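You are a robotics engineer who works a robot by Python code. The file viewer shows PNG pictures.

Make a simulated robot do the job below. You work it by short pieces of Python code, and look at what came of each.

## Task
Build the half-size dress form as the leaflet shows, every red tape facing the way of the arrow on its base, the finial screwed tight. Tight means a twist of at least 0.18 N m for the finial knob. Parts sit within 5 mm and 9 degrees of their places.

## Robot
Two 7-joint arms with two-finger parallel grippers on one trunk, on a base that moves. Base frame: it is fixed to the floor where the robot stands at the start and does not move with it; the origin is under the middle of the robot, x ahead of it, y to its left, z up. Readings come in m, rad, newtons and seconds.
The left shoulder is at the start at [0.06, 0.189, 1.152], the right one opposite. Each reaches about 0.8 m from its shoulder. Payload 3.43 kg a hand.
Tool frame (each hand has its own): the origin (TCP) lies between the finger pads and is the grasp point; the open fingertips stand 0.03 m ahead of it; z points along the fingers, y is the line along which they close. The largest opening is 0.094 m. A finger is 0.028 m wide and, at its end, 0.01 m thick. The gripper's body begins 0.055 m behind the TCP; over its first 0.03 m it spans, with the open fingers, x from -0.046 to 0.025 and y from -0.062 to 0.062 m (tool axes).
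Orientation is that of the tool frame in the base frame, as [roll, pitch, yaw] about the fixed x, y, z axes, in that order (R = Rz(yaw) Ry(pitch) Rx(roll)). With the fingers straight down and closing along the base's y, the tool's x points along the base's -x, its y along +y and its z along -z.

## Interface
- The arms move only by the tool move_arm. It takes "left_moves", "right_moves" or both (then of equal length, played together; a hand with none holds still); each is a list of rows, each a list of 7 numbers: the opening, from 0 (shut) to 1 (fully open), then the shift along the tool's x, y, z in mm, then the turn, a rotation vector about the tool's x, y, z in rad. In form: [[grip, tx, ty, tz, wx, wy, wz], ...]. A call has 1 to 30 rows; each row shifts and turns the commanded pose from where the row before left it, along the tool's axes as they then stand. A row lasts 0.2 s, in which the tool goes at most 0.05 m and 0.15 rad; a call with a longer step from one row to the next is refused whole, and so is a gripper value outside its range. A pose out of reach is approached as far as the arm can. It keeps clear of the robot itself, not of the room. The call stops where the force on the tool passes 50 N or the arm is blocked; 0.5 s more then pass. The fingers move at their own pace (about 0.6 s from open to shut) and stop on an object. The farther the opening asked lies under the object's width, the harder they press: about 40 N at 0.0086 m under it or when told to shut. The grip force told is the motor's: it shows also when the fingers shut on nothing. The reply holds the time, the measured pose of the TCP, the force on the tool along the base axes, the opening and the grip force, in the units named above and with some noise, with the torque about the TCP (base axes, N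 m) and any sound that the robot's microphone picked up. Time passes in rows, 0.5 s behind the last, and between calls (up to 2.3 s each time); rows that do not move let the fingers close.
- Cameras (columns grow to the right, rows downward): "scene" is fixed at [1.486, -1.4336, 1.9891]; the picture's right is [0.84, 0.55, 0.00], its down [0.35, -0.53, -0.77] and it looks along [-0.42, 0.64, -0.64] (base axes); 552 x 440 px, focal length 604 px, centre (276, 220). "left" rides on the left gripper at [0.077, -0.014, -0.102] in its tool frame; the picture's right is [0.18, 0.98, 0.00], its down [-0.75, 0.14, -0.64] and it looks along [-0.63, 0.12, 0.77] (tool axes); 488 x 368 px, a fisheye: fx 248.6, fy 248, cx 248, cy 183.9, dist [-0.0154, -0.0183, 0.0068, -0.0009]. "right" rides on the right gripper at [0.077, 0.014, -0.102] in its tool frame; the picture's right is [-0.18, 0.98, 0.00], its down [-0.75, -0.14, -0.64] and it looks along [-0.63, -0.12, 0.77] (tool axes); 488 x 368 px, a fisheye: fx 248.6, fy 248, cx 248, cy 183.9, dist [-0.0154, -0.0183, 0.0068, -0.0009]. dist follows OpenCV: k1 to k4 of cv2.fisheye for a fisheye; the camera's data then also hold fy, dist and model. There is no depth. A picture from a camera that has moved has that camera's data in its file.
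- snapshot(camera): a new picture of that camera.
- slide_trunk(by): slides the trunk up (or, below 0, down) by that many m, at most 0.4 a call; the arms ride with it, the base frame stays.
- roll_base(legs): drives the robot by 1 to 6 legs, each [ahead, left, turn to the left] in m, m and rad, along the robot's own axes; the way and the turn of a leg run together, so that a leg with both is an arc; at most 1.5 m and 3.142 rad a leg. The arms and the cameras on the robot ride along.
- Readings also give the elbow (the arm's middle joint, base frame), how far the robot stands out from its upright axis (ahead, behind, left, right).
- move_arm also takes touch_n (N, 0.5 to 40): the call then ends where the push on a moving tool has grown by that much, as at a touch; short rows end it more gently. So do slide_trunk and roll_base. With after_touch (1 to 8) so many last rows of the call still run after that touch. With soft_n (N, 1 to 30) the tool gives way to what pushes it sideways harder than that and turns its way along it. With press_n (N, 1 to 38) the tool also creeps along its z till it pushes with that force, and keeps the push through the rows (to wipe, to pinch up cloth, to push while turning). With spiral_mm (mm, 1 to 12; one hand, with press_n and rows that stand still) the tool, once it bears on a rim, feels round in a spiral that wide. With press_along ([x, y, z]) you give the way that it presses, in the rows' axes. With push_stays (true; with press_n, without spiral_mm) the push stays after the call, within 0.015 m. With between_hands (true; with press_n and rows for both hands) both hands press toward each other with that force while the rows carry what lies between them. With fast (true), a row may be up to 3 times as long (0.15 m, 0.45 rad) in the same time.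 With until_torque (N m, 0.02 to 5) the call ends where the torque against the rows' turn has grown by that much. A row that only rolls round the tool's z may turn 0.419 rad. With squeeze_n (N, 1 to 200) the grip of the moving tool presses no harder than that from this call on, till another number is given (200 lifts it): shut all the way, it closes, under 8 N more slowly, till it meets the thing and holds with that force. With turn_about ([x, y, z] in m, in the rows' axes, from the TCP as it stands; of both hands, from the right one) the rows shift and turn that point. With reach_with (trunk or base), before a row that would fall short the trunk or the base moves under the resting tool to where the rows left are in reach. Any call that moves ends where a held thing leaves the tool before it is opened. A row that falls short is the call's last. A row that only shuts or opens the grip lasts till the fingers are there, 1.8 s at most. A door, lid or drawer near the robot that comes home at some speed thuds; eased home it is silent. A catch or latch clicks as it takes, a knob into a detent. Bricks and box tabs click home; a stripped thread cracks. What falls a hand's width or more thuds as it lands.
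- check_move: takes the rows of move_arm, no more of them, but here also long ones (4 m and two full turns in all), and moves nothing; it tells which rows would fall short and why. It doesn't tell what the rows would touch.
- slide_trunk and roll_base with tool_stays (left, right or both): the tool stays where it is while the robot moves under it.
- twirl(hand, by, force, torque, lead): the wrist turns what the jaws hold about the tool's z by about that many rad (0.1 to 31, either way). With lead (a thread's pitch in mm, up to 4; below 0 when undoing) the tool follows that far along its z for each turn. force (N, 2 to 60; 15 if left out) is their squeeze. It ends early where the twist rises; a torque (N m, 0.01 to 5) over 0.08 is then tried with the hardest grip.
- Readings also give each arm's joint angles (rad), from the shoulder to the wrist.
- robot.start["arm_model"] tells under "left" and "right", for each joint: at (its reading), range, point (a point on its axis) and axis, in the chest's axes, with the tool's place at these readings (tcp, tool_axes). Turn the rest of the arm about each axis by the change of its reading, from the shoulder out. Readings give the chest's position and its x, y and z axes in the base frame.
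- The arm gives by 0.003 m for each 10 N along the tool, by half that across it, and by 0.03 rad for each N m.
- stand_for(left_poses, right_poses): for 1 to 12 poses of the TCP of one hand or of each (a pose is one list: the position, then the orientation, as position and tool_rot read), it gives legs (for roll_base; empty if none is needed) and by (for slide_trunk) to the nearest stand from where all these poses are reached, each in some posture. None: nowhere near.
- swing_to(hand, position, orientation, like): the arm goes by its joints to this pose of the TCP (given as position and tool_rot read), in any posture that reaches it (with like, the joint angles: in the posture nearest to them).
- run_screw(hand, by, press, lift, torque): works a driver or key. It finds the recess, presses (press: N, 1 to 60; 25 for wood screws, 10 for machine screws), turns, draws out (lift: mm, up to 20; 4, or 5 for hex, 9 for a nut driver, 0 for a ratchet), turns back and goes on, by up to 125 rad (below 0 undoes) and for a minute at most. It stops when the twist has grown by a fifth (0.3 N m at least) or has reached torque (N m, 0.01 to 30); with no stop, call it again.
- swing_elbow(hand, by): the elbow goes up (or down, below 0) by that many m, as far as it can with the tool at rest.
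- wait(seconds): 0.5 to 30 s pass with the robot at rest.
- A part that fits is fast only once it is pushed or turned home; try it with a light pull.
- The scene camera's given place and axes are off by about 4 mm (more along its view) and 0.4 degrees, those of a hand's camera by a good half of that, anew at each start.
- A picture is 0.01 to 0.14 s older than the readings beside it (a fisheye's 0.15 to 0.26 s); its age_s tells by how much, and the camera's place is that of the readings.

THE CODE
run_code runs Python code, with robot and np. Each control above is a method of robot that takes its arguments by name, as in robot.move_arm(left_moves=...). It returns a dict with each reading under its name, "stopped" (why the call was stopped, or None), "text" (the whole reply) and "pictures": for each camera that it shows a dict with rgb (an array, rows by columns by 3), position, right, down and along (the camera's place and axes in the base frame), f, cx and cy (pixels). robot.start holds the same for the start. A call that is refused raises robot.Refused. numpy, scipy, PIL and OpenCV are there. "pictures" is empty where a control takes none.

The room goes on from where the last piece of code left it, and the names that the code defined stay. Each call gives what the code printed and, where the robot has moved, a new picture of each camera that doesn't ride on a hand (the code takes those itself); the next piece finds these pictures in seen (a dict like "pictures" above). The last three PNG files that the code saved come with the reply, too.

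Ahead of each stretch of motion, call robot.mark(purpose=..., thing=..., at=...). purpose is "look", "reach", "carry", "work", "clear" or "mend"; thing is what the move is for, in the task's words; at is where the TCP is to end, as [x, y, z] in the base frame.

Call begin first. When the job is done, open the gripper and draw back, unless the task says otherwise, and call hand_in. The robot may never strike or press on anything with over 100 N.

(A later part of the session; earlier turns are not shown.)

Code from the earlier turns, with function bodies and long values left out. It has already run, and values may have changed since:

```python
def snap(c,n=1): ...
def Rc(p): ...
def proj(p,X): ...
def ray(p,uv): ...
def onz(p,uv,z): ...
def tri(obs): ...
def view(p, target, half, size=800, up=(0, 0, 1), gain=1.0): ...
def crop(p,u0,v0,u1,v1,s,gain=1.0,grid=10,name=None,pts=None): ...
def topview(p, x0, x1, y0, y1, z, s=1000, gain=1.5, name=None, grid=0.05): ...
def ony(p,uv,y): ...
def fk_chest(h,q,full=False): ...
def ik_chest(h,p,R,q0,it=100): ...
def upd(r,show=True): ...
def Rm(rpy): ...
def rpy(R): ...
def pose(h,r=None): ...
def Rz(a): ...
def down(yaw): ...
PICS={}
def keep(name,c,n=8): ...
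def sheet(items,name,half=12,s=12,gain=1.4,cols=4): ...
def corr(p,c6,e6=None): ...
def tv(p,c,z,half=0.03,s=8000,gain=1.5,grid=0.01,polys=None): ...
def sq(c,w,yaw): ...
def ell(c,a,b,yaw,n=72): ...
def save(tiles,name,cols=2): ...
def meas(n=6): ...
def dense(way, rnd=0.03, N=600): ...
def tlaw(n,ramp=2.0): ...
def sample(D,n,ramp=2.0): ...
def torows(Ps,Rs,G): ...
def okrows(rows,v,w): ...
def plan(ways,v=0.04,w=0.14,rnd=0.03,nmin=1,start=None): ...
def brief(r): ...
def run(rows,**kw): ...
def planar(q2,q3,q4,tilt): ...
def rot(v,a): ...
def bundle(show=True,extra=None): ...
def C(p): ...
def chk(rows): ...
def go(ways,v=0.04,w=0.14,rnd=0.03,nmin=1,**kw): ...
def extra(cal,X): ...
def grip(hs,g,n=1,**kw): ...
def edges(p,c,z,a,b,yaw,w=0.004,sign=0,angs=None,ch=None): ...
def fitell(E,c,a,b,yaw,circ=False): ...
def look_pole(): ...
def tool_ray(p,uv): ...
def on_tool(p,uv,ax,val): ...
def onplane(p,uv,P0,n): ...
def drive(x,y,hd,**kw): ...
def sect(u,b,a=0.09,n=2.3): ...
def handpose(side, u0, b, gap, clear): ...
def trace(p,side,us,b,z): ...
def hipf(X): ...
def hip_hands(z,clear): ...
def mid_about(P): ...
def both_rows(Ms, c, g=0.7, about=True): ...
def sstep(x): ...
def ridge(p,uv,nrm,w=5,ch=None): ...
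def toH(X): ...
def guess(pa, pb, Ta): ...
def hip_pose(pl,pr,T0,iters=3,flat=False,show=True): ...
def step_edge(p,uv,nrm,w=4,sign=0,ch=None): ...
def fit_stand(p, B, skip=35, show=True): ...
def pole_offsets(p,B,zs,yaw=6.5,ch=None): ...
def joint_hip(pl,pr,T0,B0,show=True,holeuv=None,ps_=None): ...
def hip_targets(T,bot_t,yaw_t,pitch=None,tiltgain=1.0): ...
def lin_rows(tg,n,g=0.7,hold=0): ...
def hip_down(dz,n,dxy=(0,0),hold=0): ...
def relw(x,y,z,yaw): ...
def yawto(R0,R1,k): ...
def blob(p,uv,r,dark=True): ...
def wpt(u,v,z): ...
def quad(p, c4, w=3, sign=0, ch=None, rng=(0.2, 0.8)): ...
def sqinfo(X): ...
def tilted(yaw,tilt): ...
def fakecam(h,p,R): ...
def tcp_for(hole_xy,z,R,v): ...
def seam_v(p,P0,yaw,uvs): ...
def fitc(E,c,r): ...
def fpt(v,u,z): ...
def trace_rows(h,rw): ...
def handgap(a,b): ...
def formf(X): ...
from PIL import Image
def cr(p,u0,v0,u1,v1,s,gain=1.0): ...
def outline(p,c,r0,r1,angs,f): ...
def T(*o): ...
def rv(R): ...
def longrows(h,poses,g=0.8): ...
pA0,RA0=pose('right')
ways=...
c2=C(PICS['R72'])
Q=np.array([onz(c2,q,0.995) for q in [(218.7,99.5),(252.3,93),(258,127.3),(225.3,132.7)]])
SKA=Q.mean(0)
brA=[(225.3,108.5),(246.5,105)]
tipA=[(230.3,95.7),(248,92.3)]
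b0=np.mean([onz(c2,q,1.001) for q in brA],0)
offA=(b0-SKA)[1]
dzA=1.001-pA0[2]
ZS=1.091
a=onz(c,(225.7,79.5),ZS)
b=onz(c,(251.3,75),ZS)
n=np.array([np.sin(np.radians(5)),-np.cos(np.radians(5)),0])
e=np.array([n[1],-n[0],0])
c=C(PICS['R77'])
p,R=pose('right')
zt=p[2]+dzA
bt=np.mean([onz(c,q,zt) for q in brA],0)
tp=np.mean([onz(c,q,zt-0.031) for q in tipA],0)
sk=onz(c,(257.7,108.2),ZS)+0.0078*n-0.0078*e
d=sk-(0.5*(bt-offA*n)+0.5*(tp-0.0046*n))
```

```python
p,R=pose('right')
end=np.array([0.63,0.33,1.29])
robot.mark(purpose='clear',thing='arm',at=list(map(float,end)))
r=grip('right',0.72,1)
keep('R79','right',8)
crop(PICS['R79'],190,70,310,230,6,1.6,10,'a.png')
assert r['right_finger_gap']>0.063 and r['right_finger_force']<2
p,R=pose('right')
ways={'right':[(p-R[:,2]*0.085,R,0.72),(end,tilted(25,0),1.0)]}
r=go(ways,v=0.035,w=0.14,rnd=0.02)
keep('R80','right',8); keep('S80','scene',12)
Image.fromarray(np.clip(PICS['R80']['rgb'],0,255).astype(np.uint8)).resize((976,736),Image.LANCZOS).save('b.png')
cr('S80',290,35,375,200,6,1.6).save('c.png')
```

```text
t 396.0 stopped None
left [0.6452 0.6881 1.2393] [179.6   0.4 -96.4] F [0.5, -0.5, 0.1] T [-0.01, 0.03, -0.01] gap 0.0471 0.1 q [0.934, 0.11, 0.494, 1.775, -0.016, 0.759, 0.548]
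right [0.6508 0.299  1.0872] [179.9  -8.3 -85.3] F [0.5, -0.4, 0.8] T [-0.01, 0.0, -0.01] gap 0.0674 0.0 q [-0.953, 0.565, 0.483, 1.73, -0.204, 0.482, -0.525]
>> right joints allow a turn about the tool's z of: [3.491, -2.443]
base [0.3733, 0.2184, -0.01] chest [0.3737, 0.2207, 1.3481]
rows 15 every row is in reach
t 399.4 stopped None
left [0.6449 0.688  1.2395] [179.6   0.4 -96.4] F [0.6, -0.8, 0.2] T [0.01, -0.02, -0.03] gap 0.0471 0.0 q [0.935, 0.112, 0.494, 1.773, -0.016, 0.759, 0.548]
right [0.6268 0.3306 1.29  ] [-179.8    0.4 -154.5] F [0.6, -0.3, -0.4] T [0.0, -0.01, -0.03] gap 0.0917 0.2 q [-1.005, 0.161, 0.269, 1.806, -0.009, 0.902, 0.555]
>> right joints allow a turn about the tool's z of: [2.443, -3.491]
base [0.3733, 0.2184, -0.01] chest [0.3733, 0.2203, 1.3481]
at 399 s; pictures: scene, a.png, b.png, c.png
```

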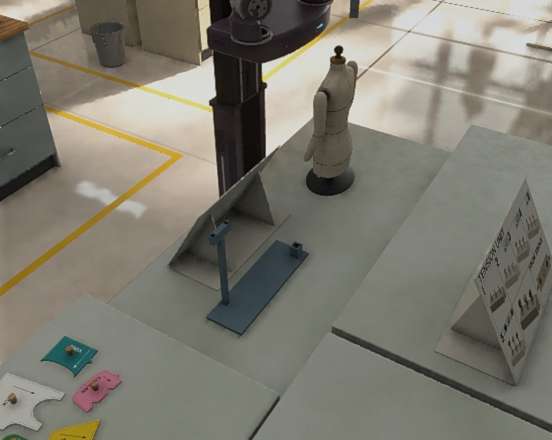

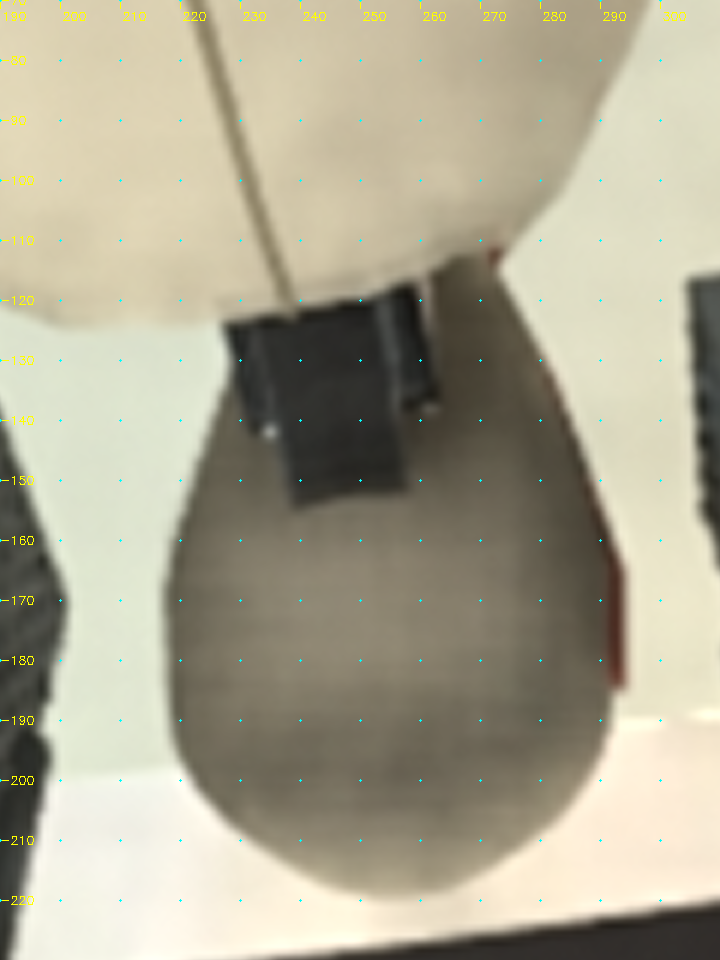

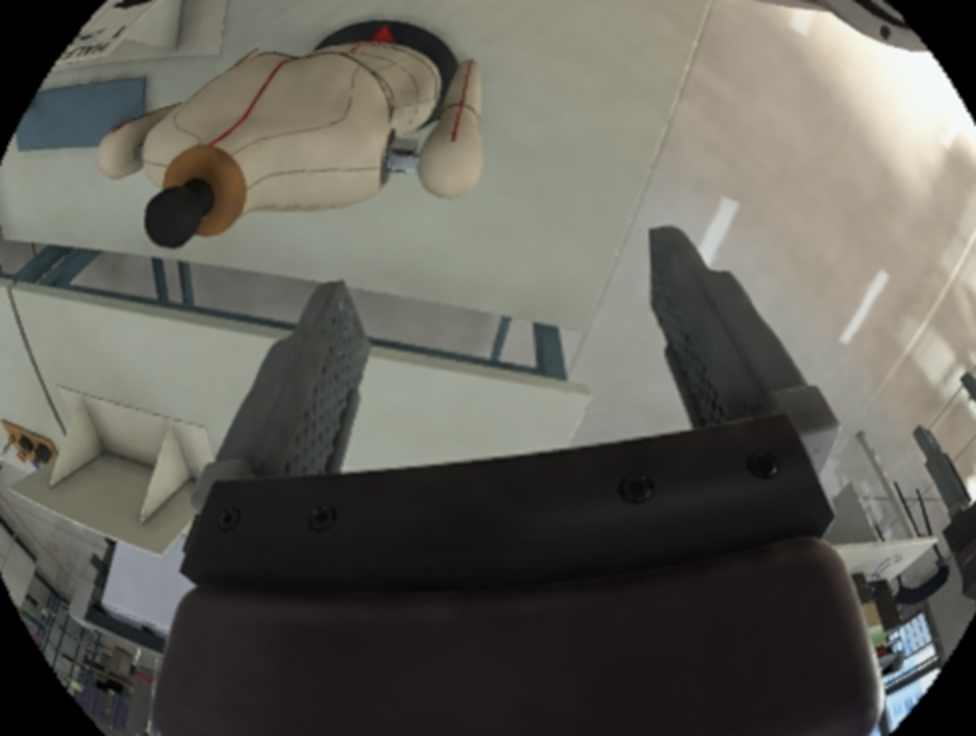

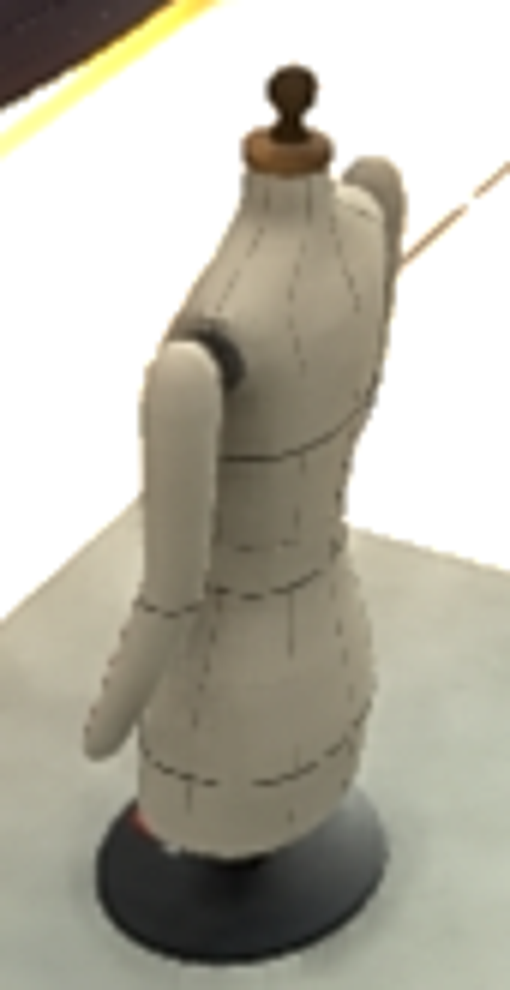

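```python
robot.mark(purpose='clear',thing='dress form',at=[0.38,0.333,1.29])
r=robot.roll_base(legs=[[-0.25,0,0]]); upd(r,False); print(r['stopped'],r['robot x, y, heading'],r['right_position'])
keep('R81','right',12); keep('S81','scene',12)
im=Image.fromarray(np.clip(PICS['R81']['rgb'],0,255).astype(np.uint8)).resize((976,736),Image.LANCZOS); im.rotate(180).save('a.png')
c=C(PICS['R81']); print(proj(c,np.array([0.659,0.174,1.2])),proj(c,np.array([0.659,0.174,0.7])))
```

```text
None [0.1212, 0.2216, -0.014] [0.3752, 0.3334, 1.291]
[111.1977 253.3205] [176.762  116.6803]
at 402 s; pictures: scene, a.png
```

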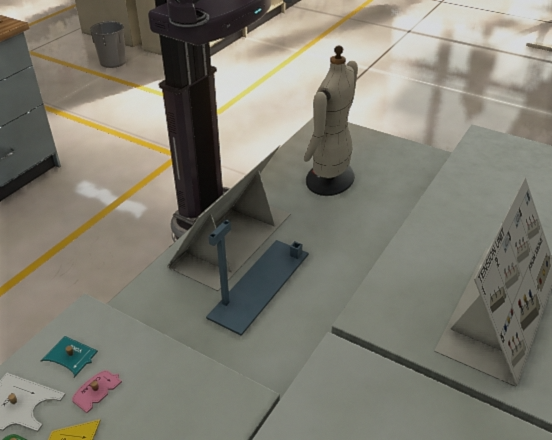

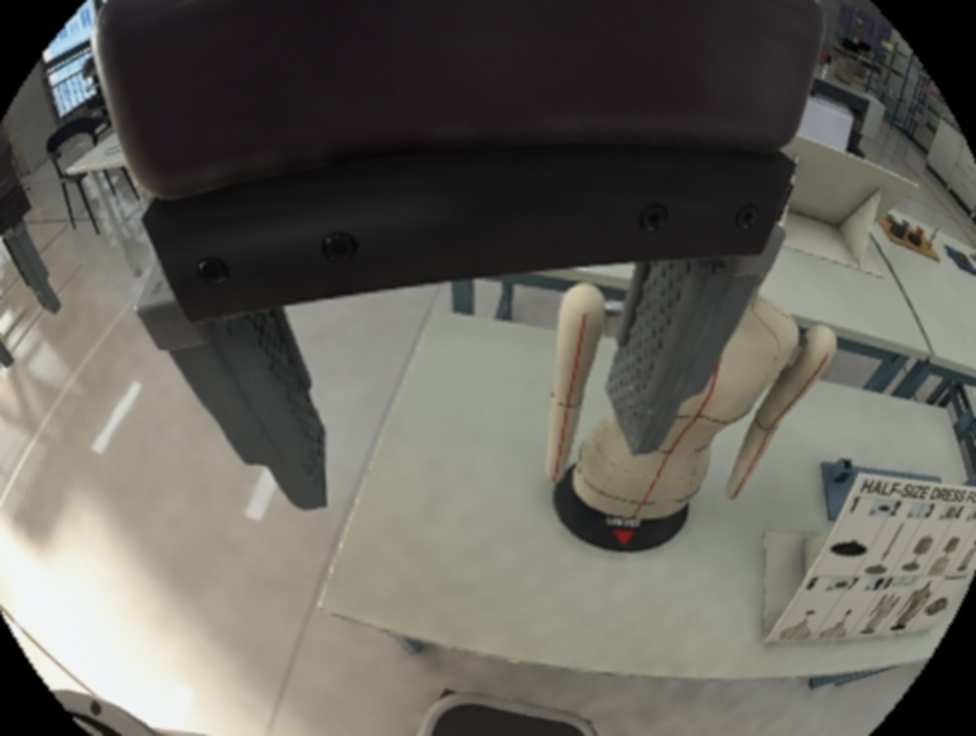

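```python
crop(PICS['R81'],60,80,230,240,7,1.4,10,'a.png')
crop(PICS['R80'],40,0,255,130,6,1.4,10,'b.png')
t1=tv(PICS['R81'],(0.63,0.174),0.712,half=0.07,s=5000,gain=1.6,grid=0.01)
t2=tv(PICS['R80'],(0.63,0.174),0.712,half=0.07,s=5000,gain=1.6,grid=0.01)
save([t1,t2],'c.png',2)
```

```text
at 402 s; pictures: a.png, b.png, c.png
```

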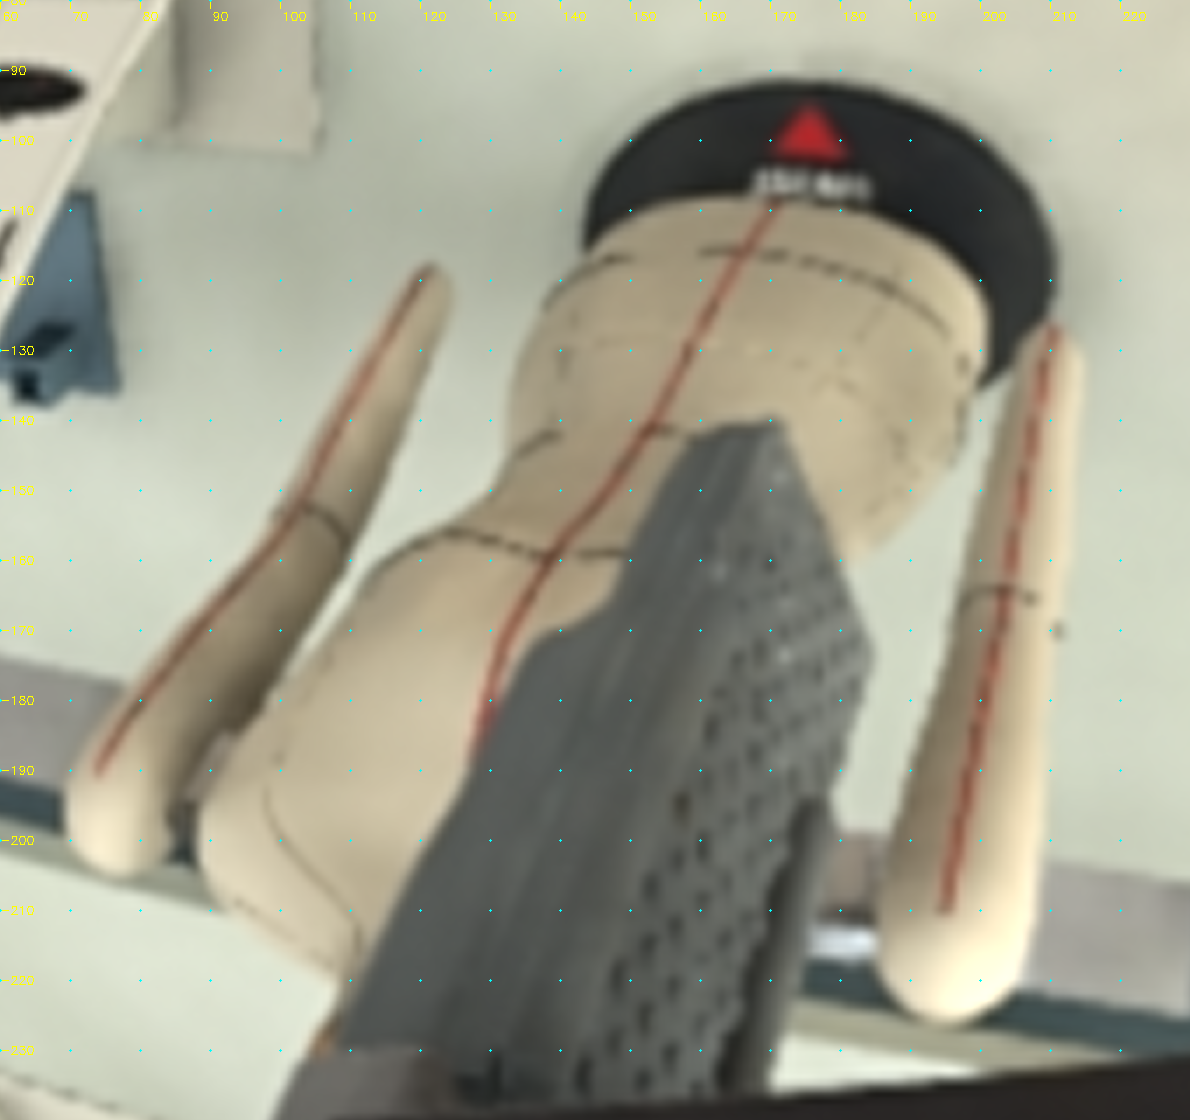

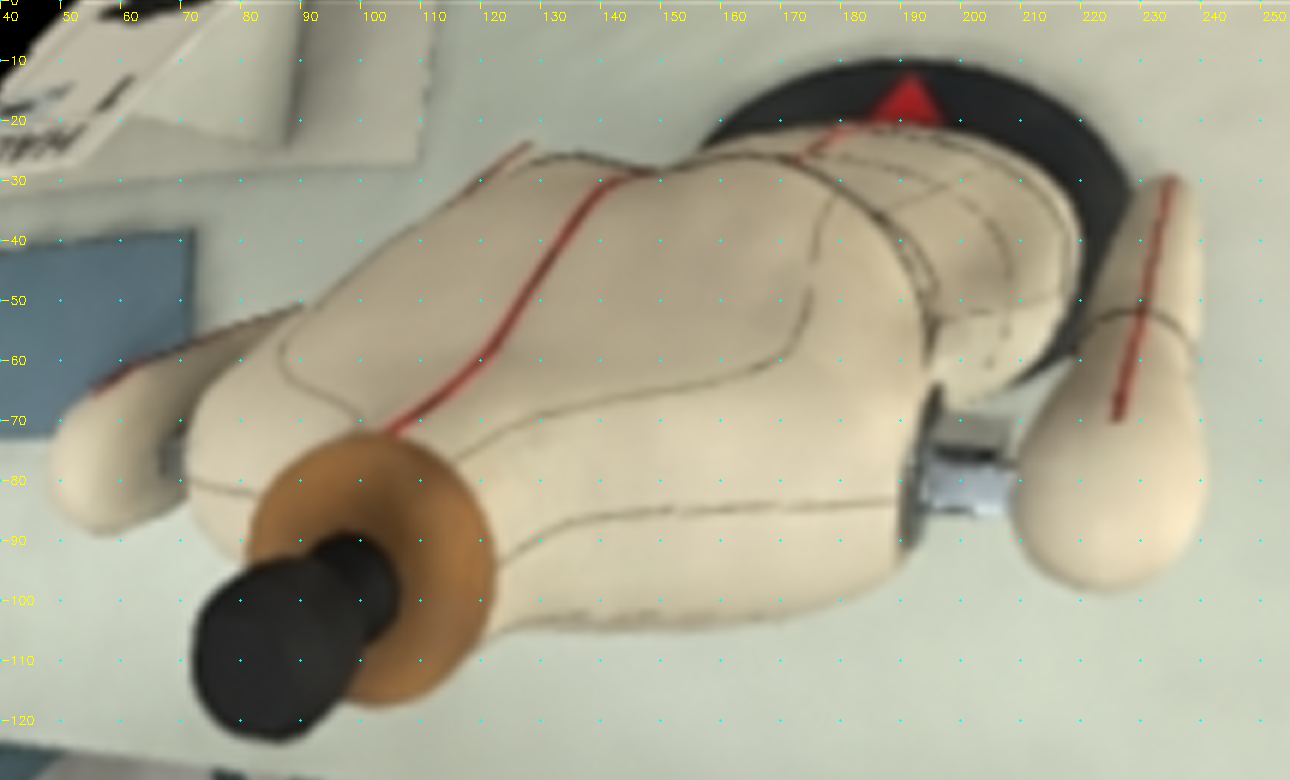

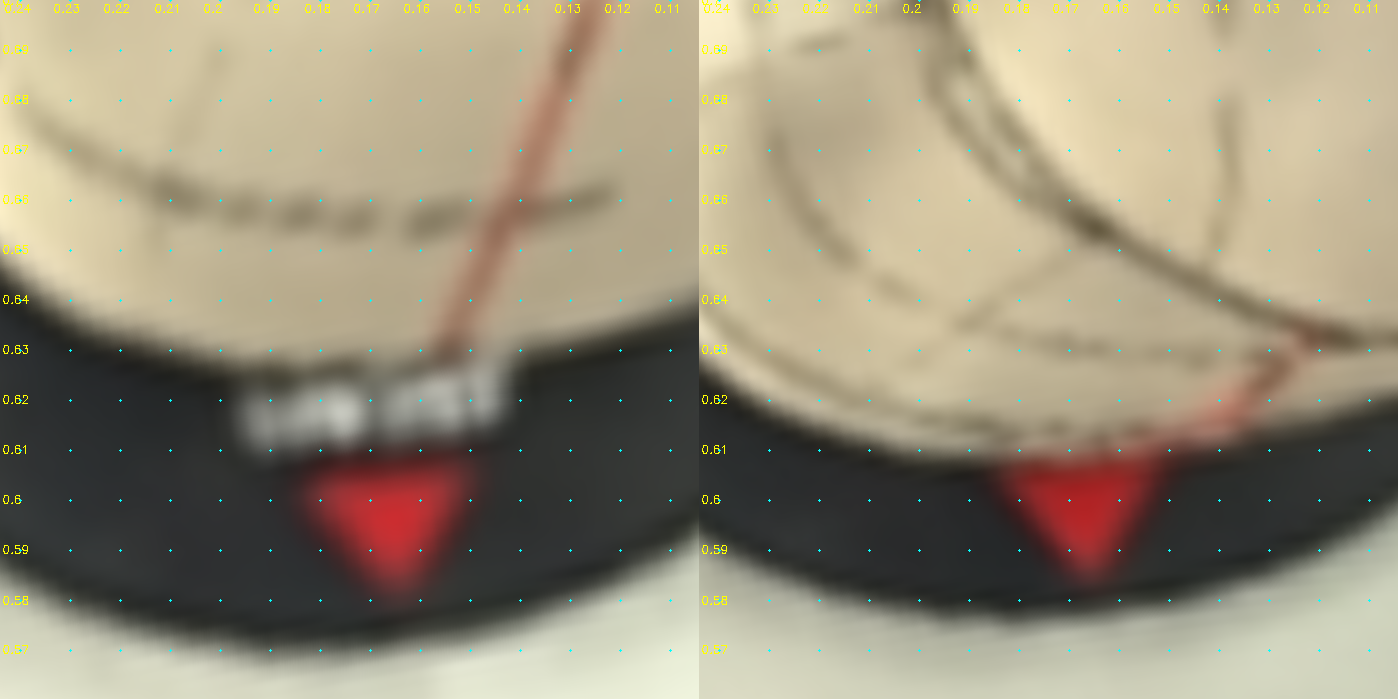

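```python
At=T(('R80',(226,70)),('R81',(195,210.3))); Ae=T(('R80',(230.3,52)),('R81',(203.2,164.3))); Aw=T(('R80',(235,29.3)),('R81',(210.3,126)))
Bt=T(('R80',(55,65.5)),('R81',(73.8,190.5))); Bw=T(('R80',(128.5,23.8)),('R81',(121,117.7)))
ar=T(('R80',(191.7,12)),('R81',(175.5,94.5)))
for nme,x in [('A top',At),('A elbow',Ae),('A wrist',Aw),('B top',Bt),('B wrist',Bw),('arrow tip',ar)]: print(nme,x)
d=At[0]-Bt[0]; print('shoulder line yaw',np.degrees(np.arctan2(-d[0],d[1])),'len',np.linalg.norm(d),'dz',d[2])
d=Aw[0]-Bw[0]; print('wrist line yaw',np.degrees(np.arctan2(-d[0],d[1])),'len',np.linalg.norm(d),'dz',d[2])
d=np.array([0.6587,0.174])-ar[0][:2]; print('arrow yaw',np.degrees(np.arctan2(d[1],d[0])))
# leaflet once more
for nme in ['L1','L2','L3','R1']:
    print(nme,proj(C(PICS[nme]),np.array([0.51,-0.29,0.83])).round(),np.round(PICS[nme]['position'],2))
Image.fromarray(np.clip(PICS['L2']['rgb'],0,255).astype(np.uint8)).resize((1464,1104),Image.LANCZOS).rotate(180).save('a.png')
```

```text
A top (array([0.631 , 0.3   , 1.0906]), [array([-0.5, -0.1]), array([0.4, 0.1])])
A elbow (array([0.6331, 0.2957, 0.9491]), [array([-0.6, -0.1]), array([0.5, 0.1])])
A wrist (array([0.6007, 0.2898, 0.8262]), [array([-0.4, -0.1]), array([0.4, 0.1])])
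B top (array([0.6491, 0.0449, 1.0956]), [array([ 0.3, -0. ]), array([-0.2,  0.1])])
B wrist (array([0.6189, 0.0455, 0.8371]), [array([-0.4,  0. ]), array([ 0.3, -0. ])])
arrow tip (array([0.584 , 0.162 , 0.7031]), [array([-0.3, -0. ]), array([0.3, 0. ])])
shoulder line yaw 4.058187092327481 len 0.2558279252849776 dz -0.005004333980226816
wrist line yaw 4.2499196294396935 len 0.24528108109368613 dz -0.010908715225008248
arrow yaw 9.10893834991972
L1 [130. -82.] [ 0.68 -0.08  1.21]
L2 [195. -99.] [ 0.69 -0.18  1.19]
L3 [ 263. -113.] [ 0.7  -0.26  1.13]
R1 [392.  29.] [ 0.48 -0.52  1.21]
at 402 s; pictures: a.png
```

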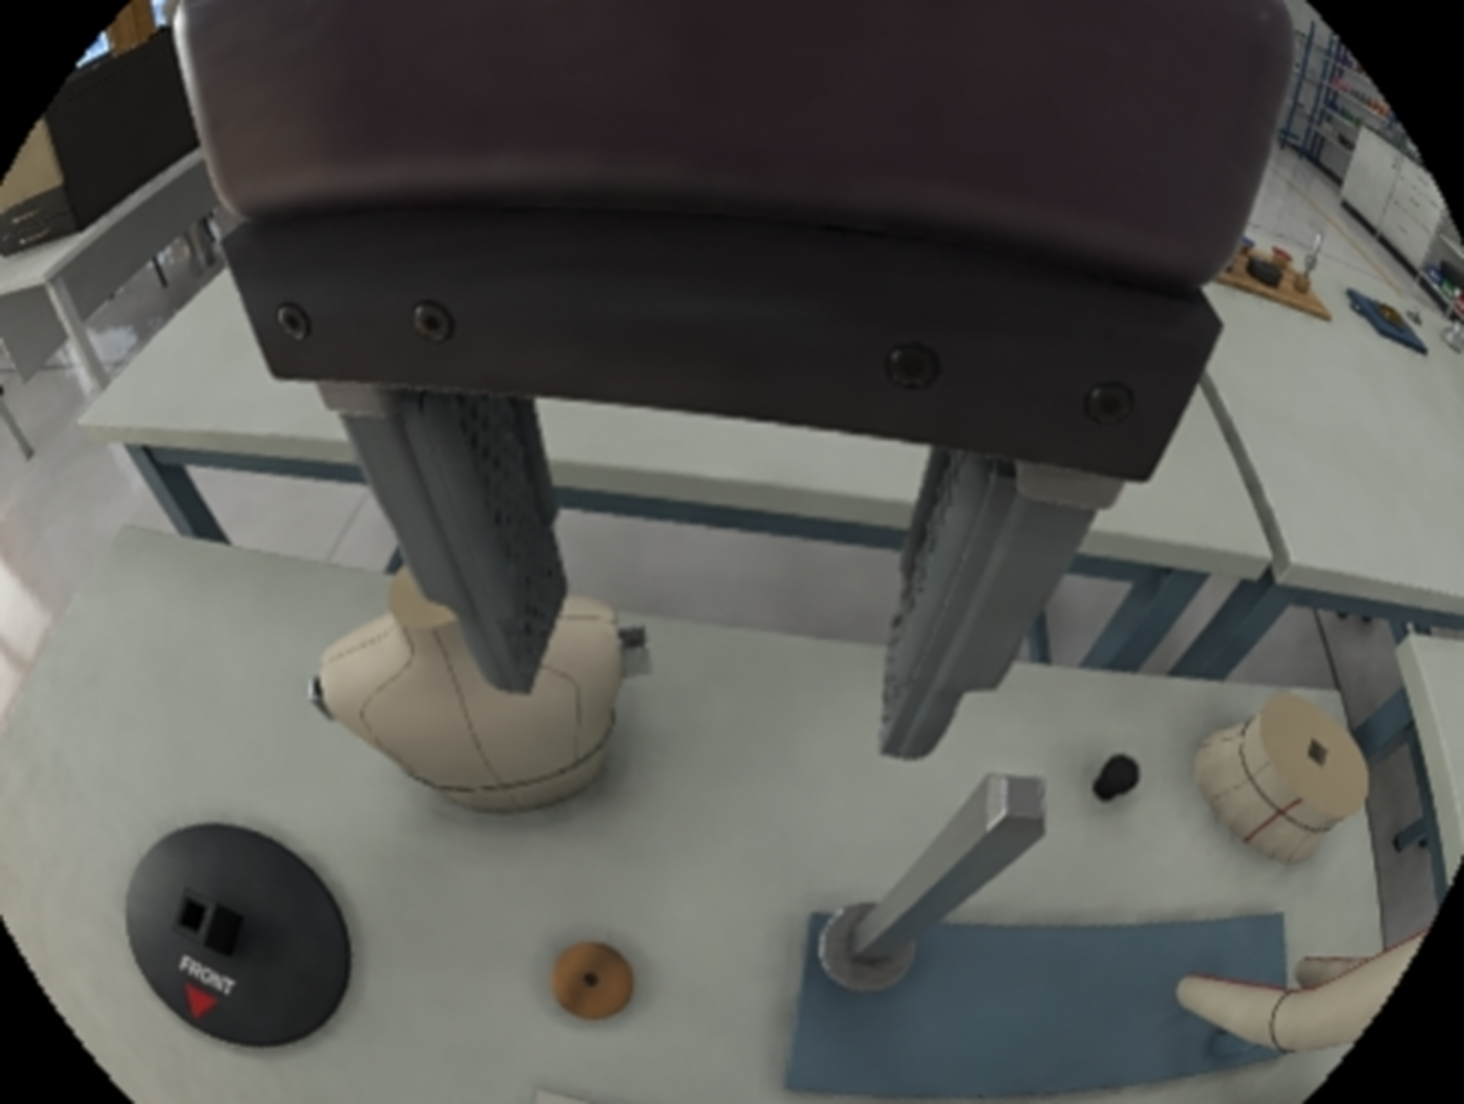

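```python
def cen(p,u0,v0,u1,v1):
    a=PICS[p]['rgb'][v0:v1,u0:u1].astype(float); g=a[...,2]; bg=np.percentile(g,85); w=np.clip(bg-g-15,0,None); V,U=np.mgrid[v0:v1,u0:u1]
    return np.array([(w*U).sum()/w.sum(),(w*V).sum()/w.sum()])
for s in ['S61','S70','S74','S80','S81']: print(s,cen(s,331,43,346,55).round(2))
c=C(PICS['R80'])
E=outline('R80',(102,95),15,28,np.arange(-110,80,8),lambda a:a[...,2])
X=np.array([onz(c,q,1.163) for q in E]); A=np.c_[2*X[:,:2],np.ones(len(X))]; s=np.linalg.lstsq(A,(X[:,:2]**2).sum(1),rcond=None)[0]; print('cap',s[:2],np.sqrt(s[2]+s[0]**2+s[1]**2))
E=outline('R80',(190,42),24,45,np.r_[np.arange(-150,-20,6)],lambda a:a[...,1])
X=np.array([onz(c,q,0.705) for q in E]); A=np.c_[2*X[:,:2],np.ones(len(X))]; s=np.linalg.lstsq(A,(X[:,:2]**2).sum(1),rcond=None)[0]; print('base',s[:2],np.sqrt(s[2]+s[0]**2+s[1]**2))
a=PICS['S0']['rgb'].astype(float); b=PICS['S81']['rgb'].astype(float)
o=np.concatenate([a,b,np.abs(a-b)*3],1)[:,:,:]
Image.fromarray(np.clip(o,0,255).astype(np.uint8)).save('a.png')
```

```text
S61 [338.37  49.85]
S70 [337.48  50.3 ]
S74 [338.84  50.22]
S80 [338.23  49.82]
S81 [338.23  49.82]
cap [0.6584 0.1742] 0.026648607423448257
base [0.7068 0.1773] 0.1311071073135304
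at 402 s; pictures: a.png
```

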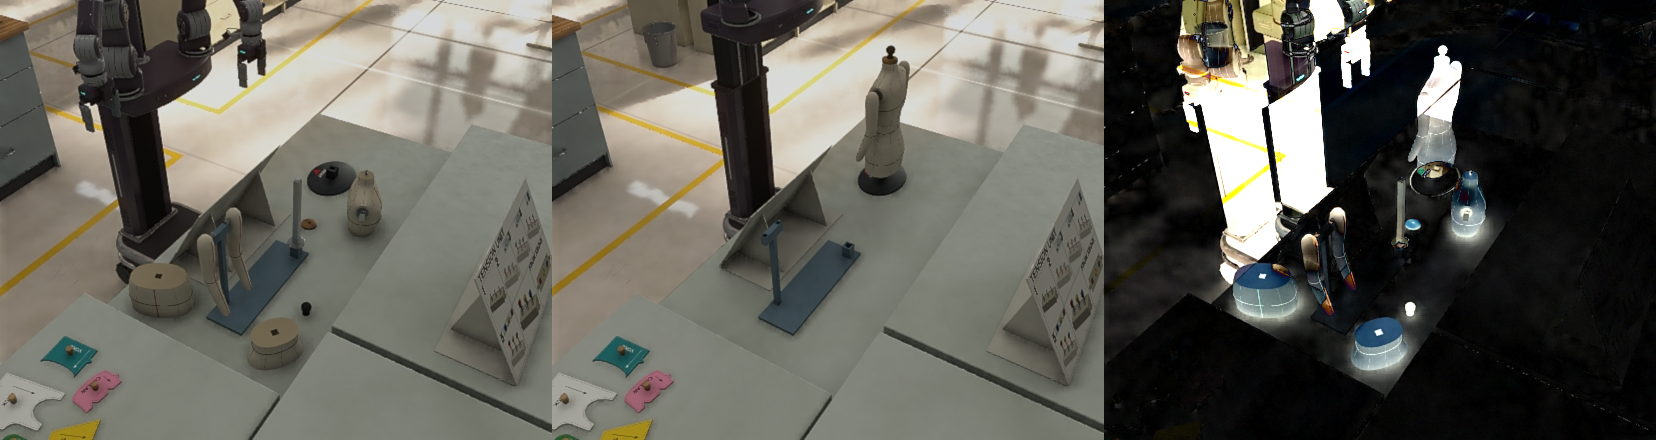

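Request:
hand_in()

```text
Handed in.
```

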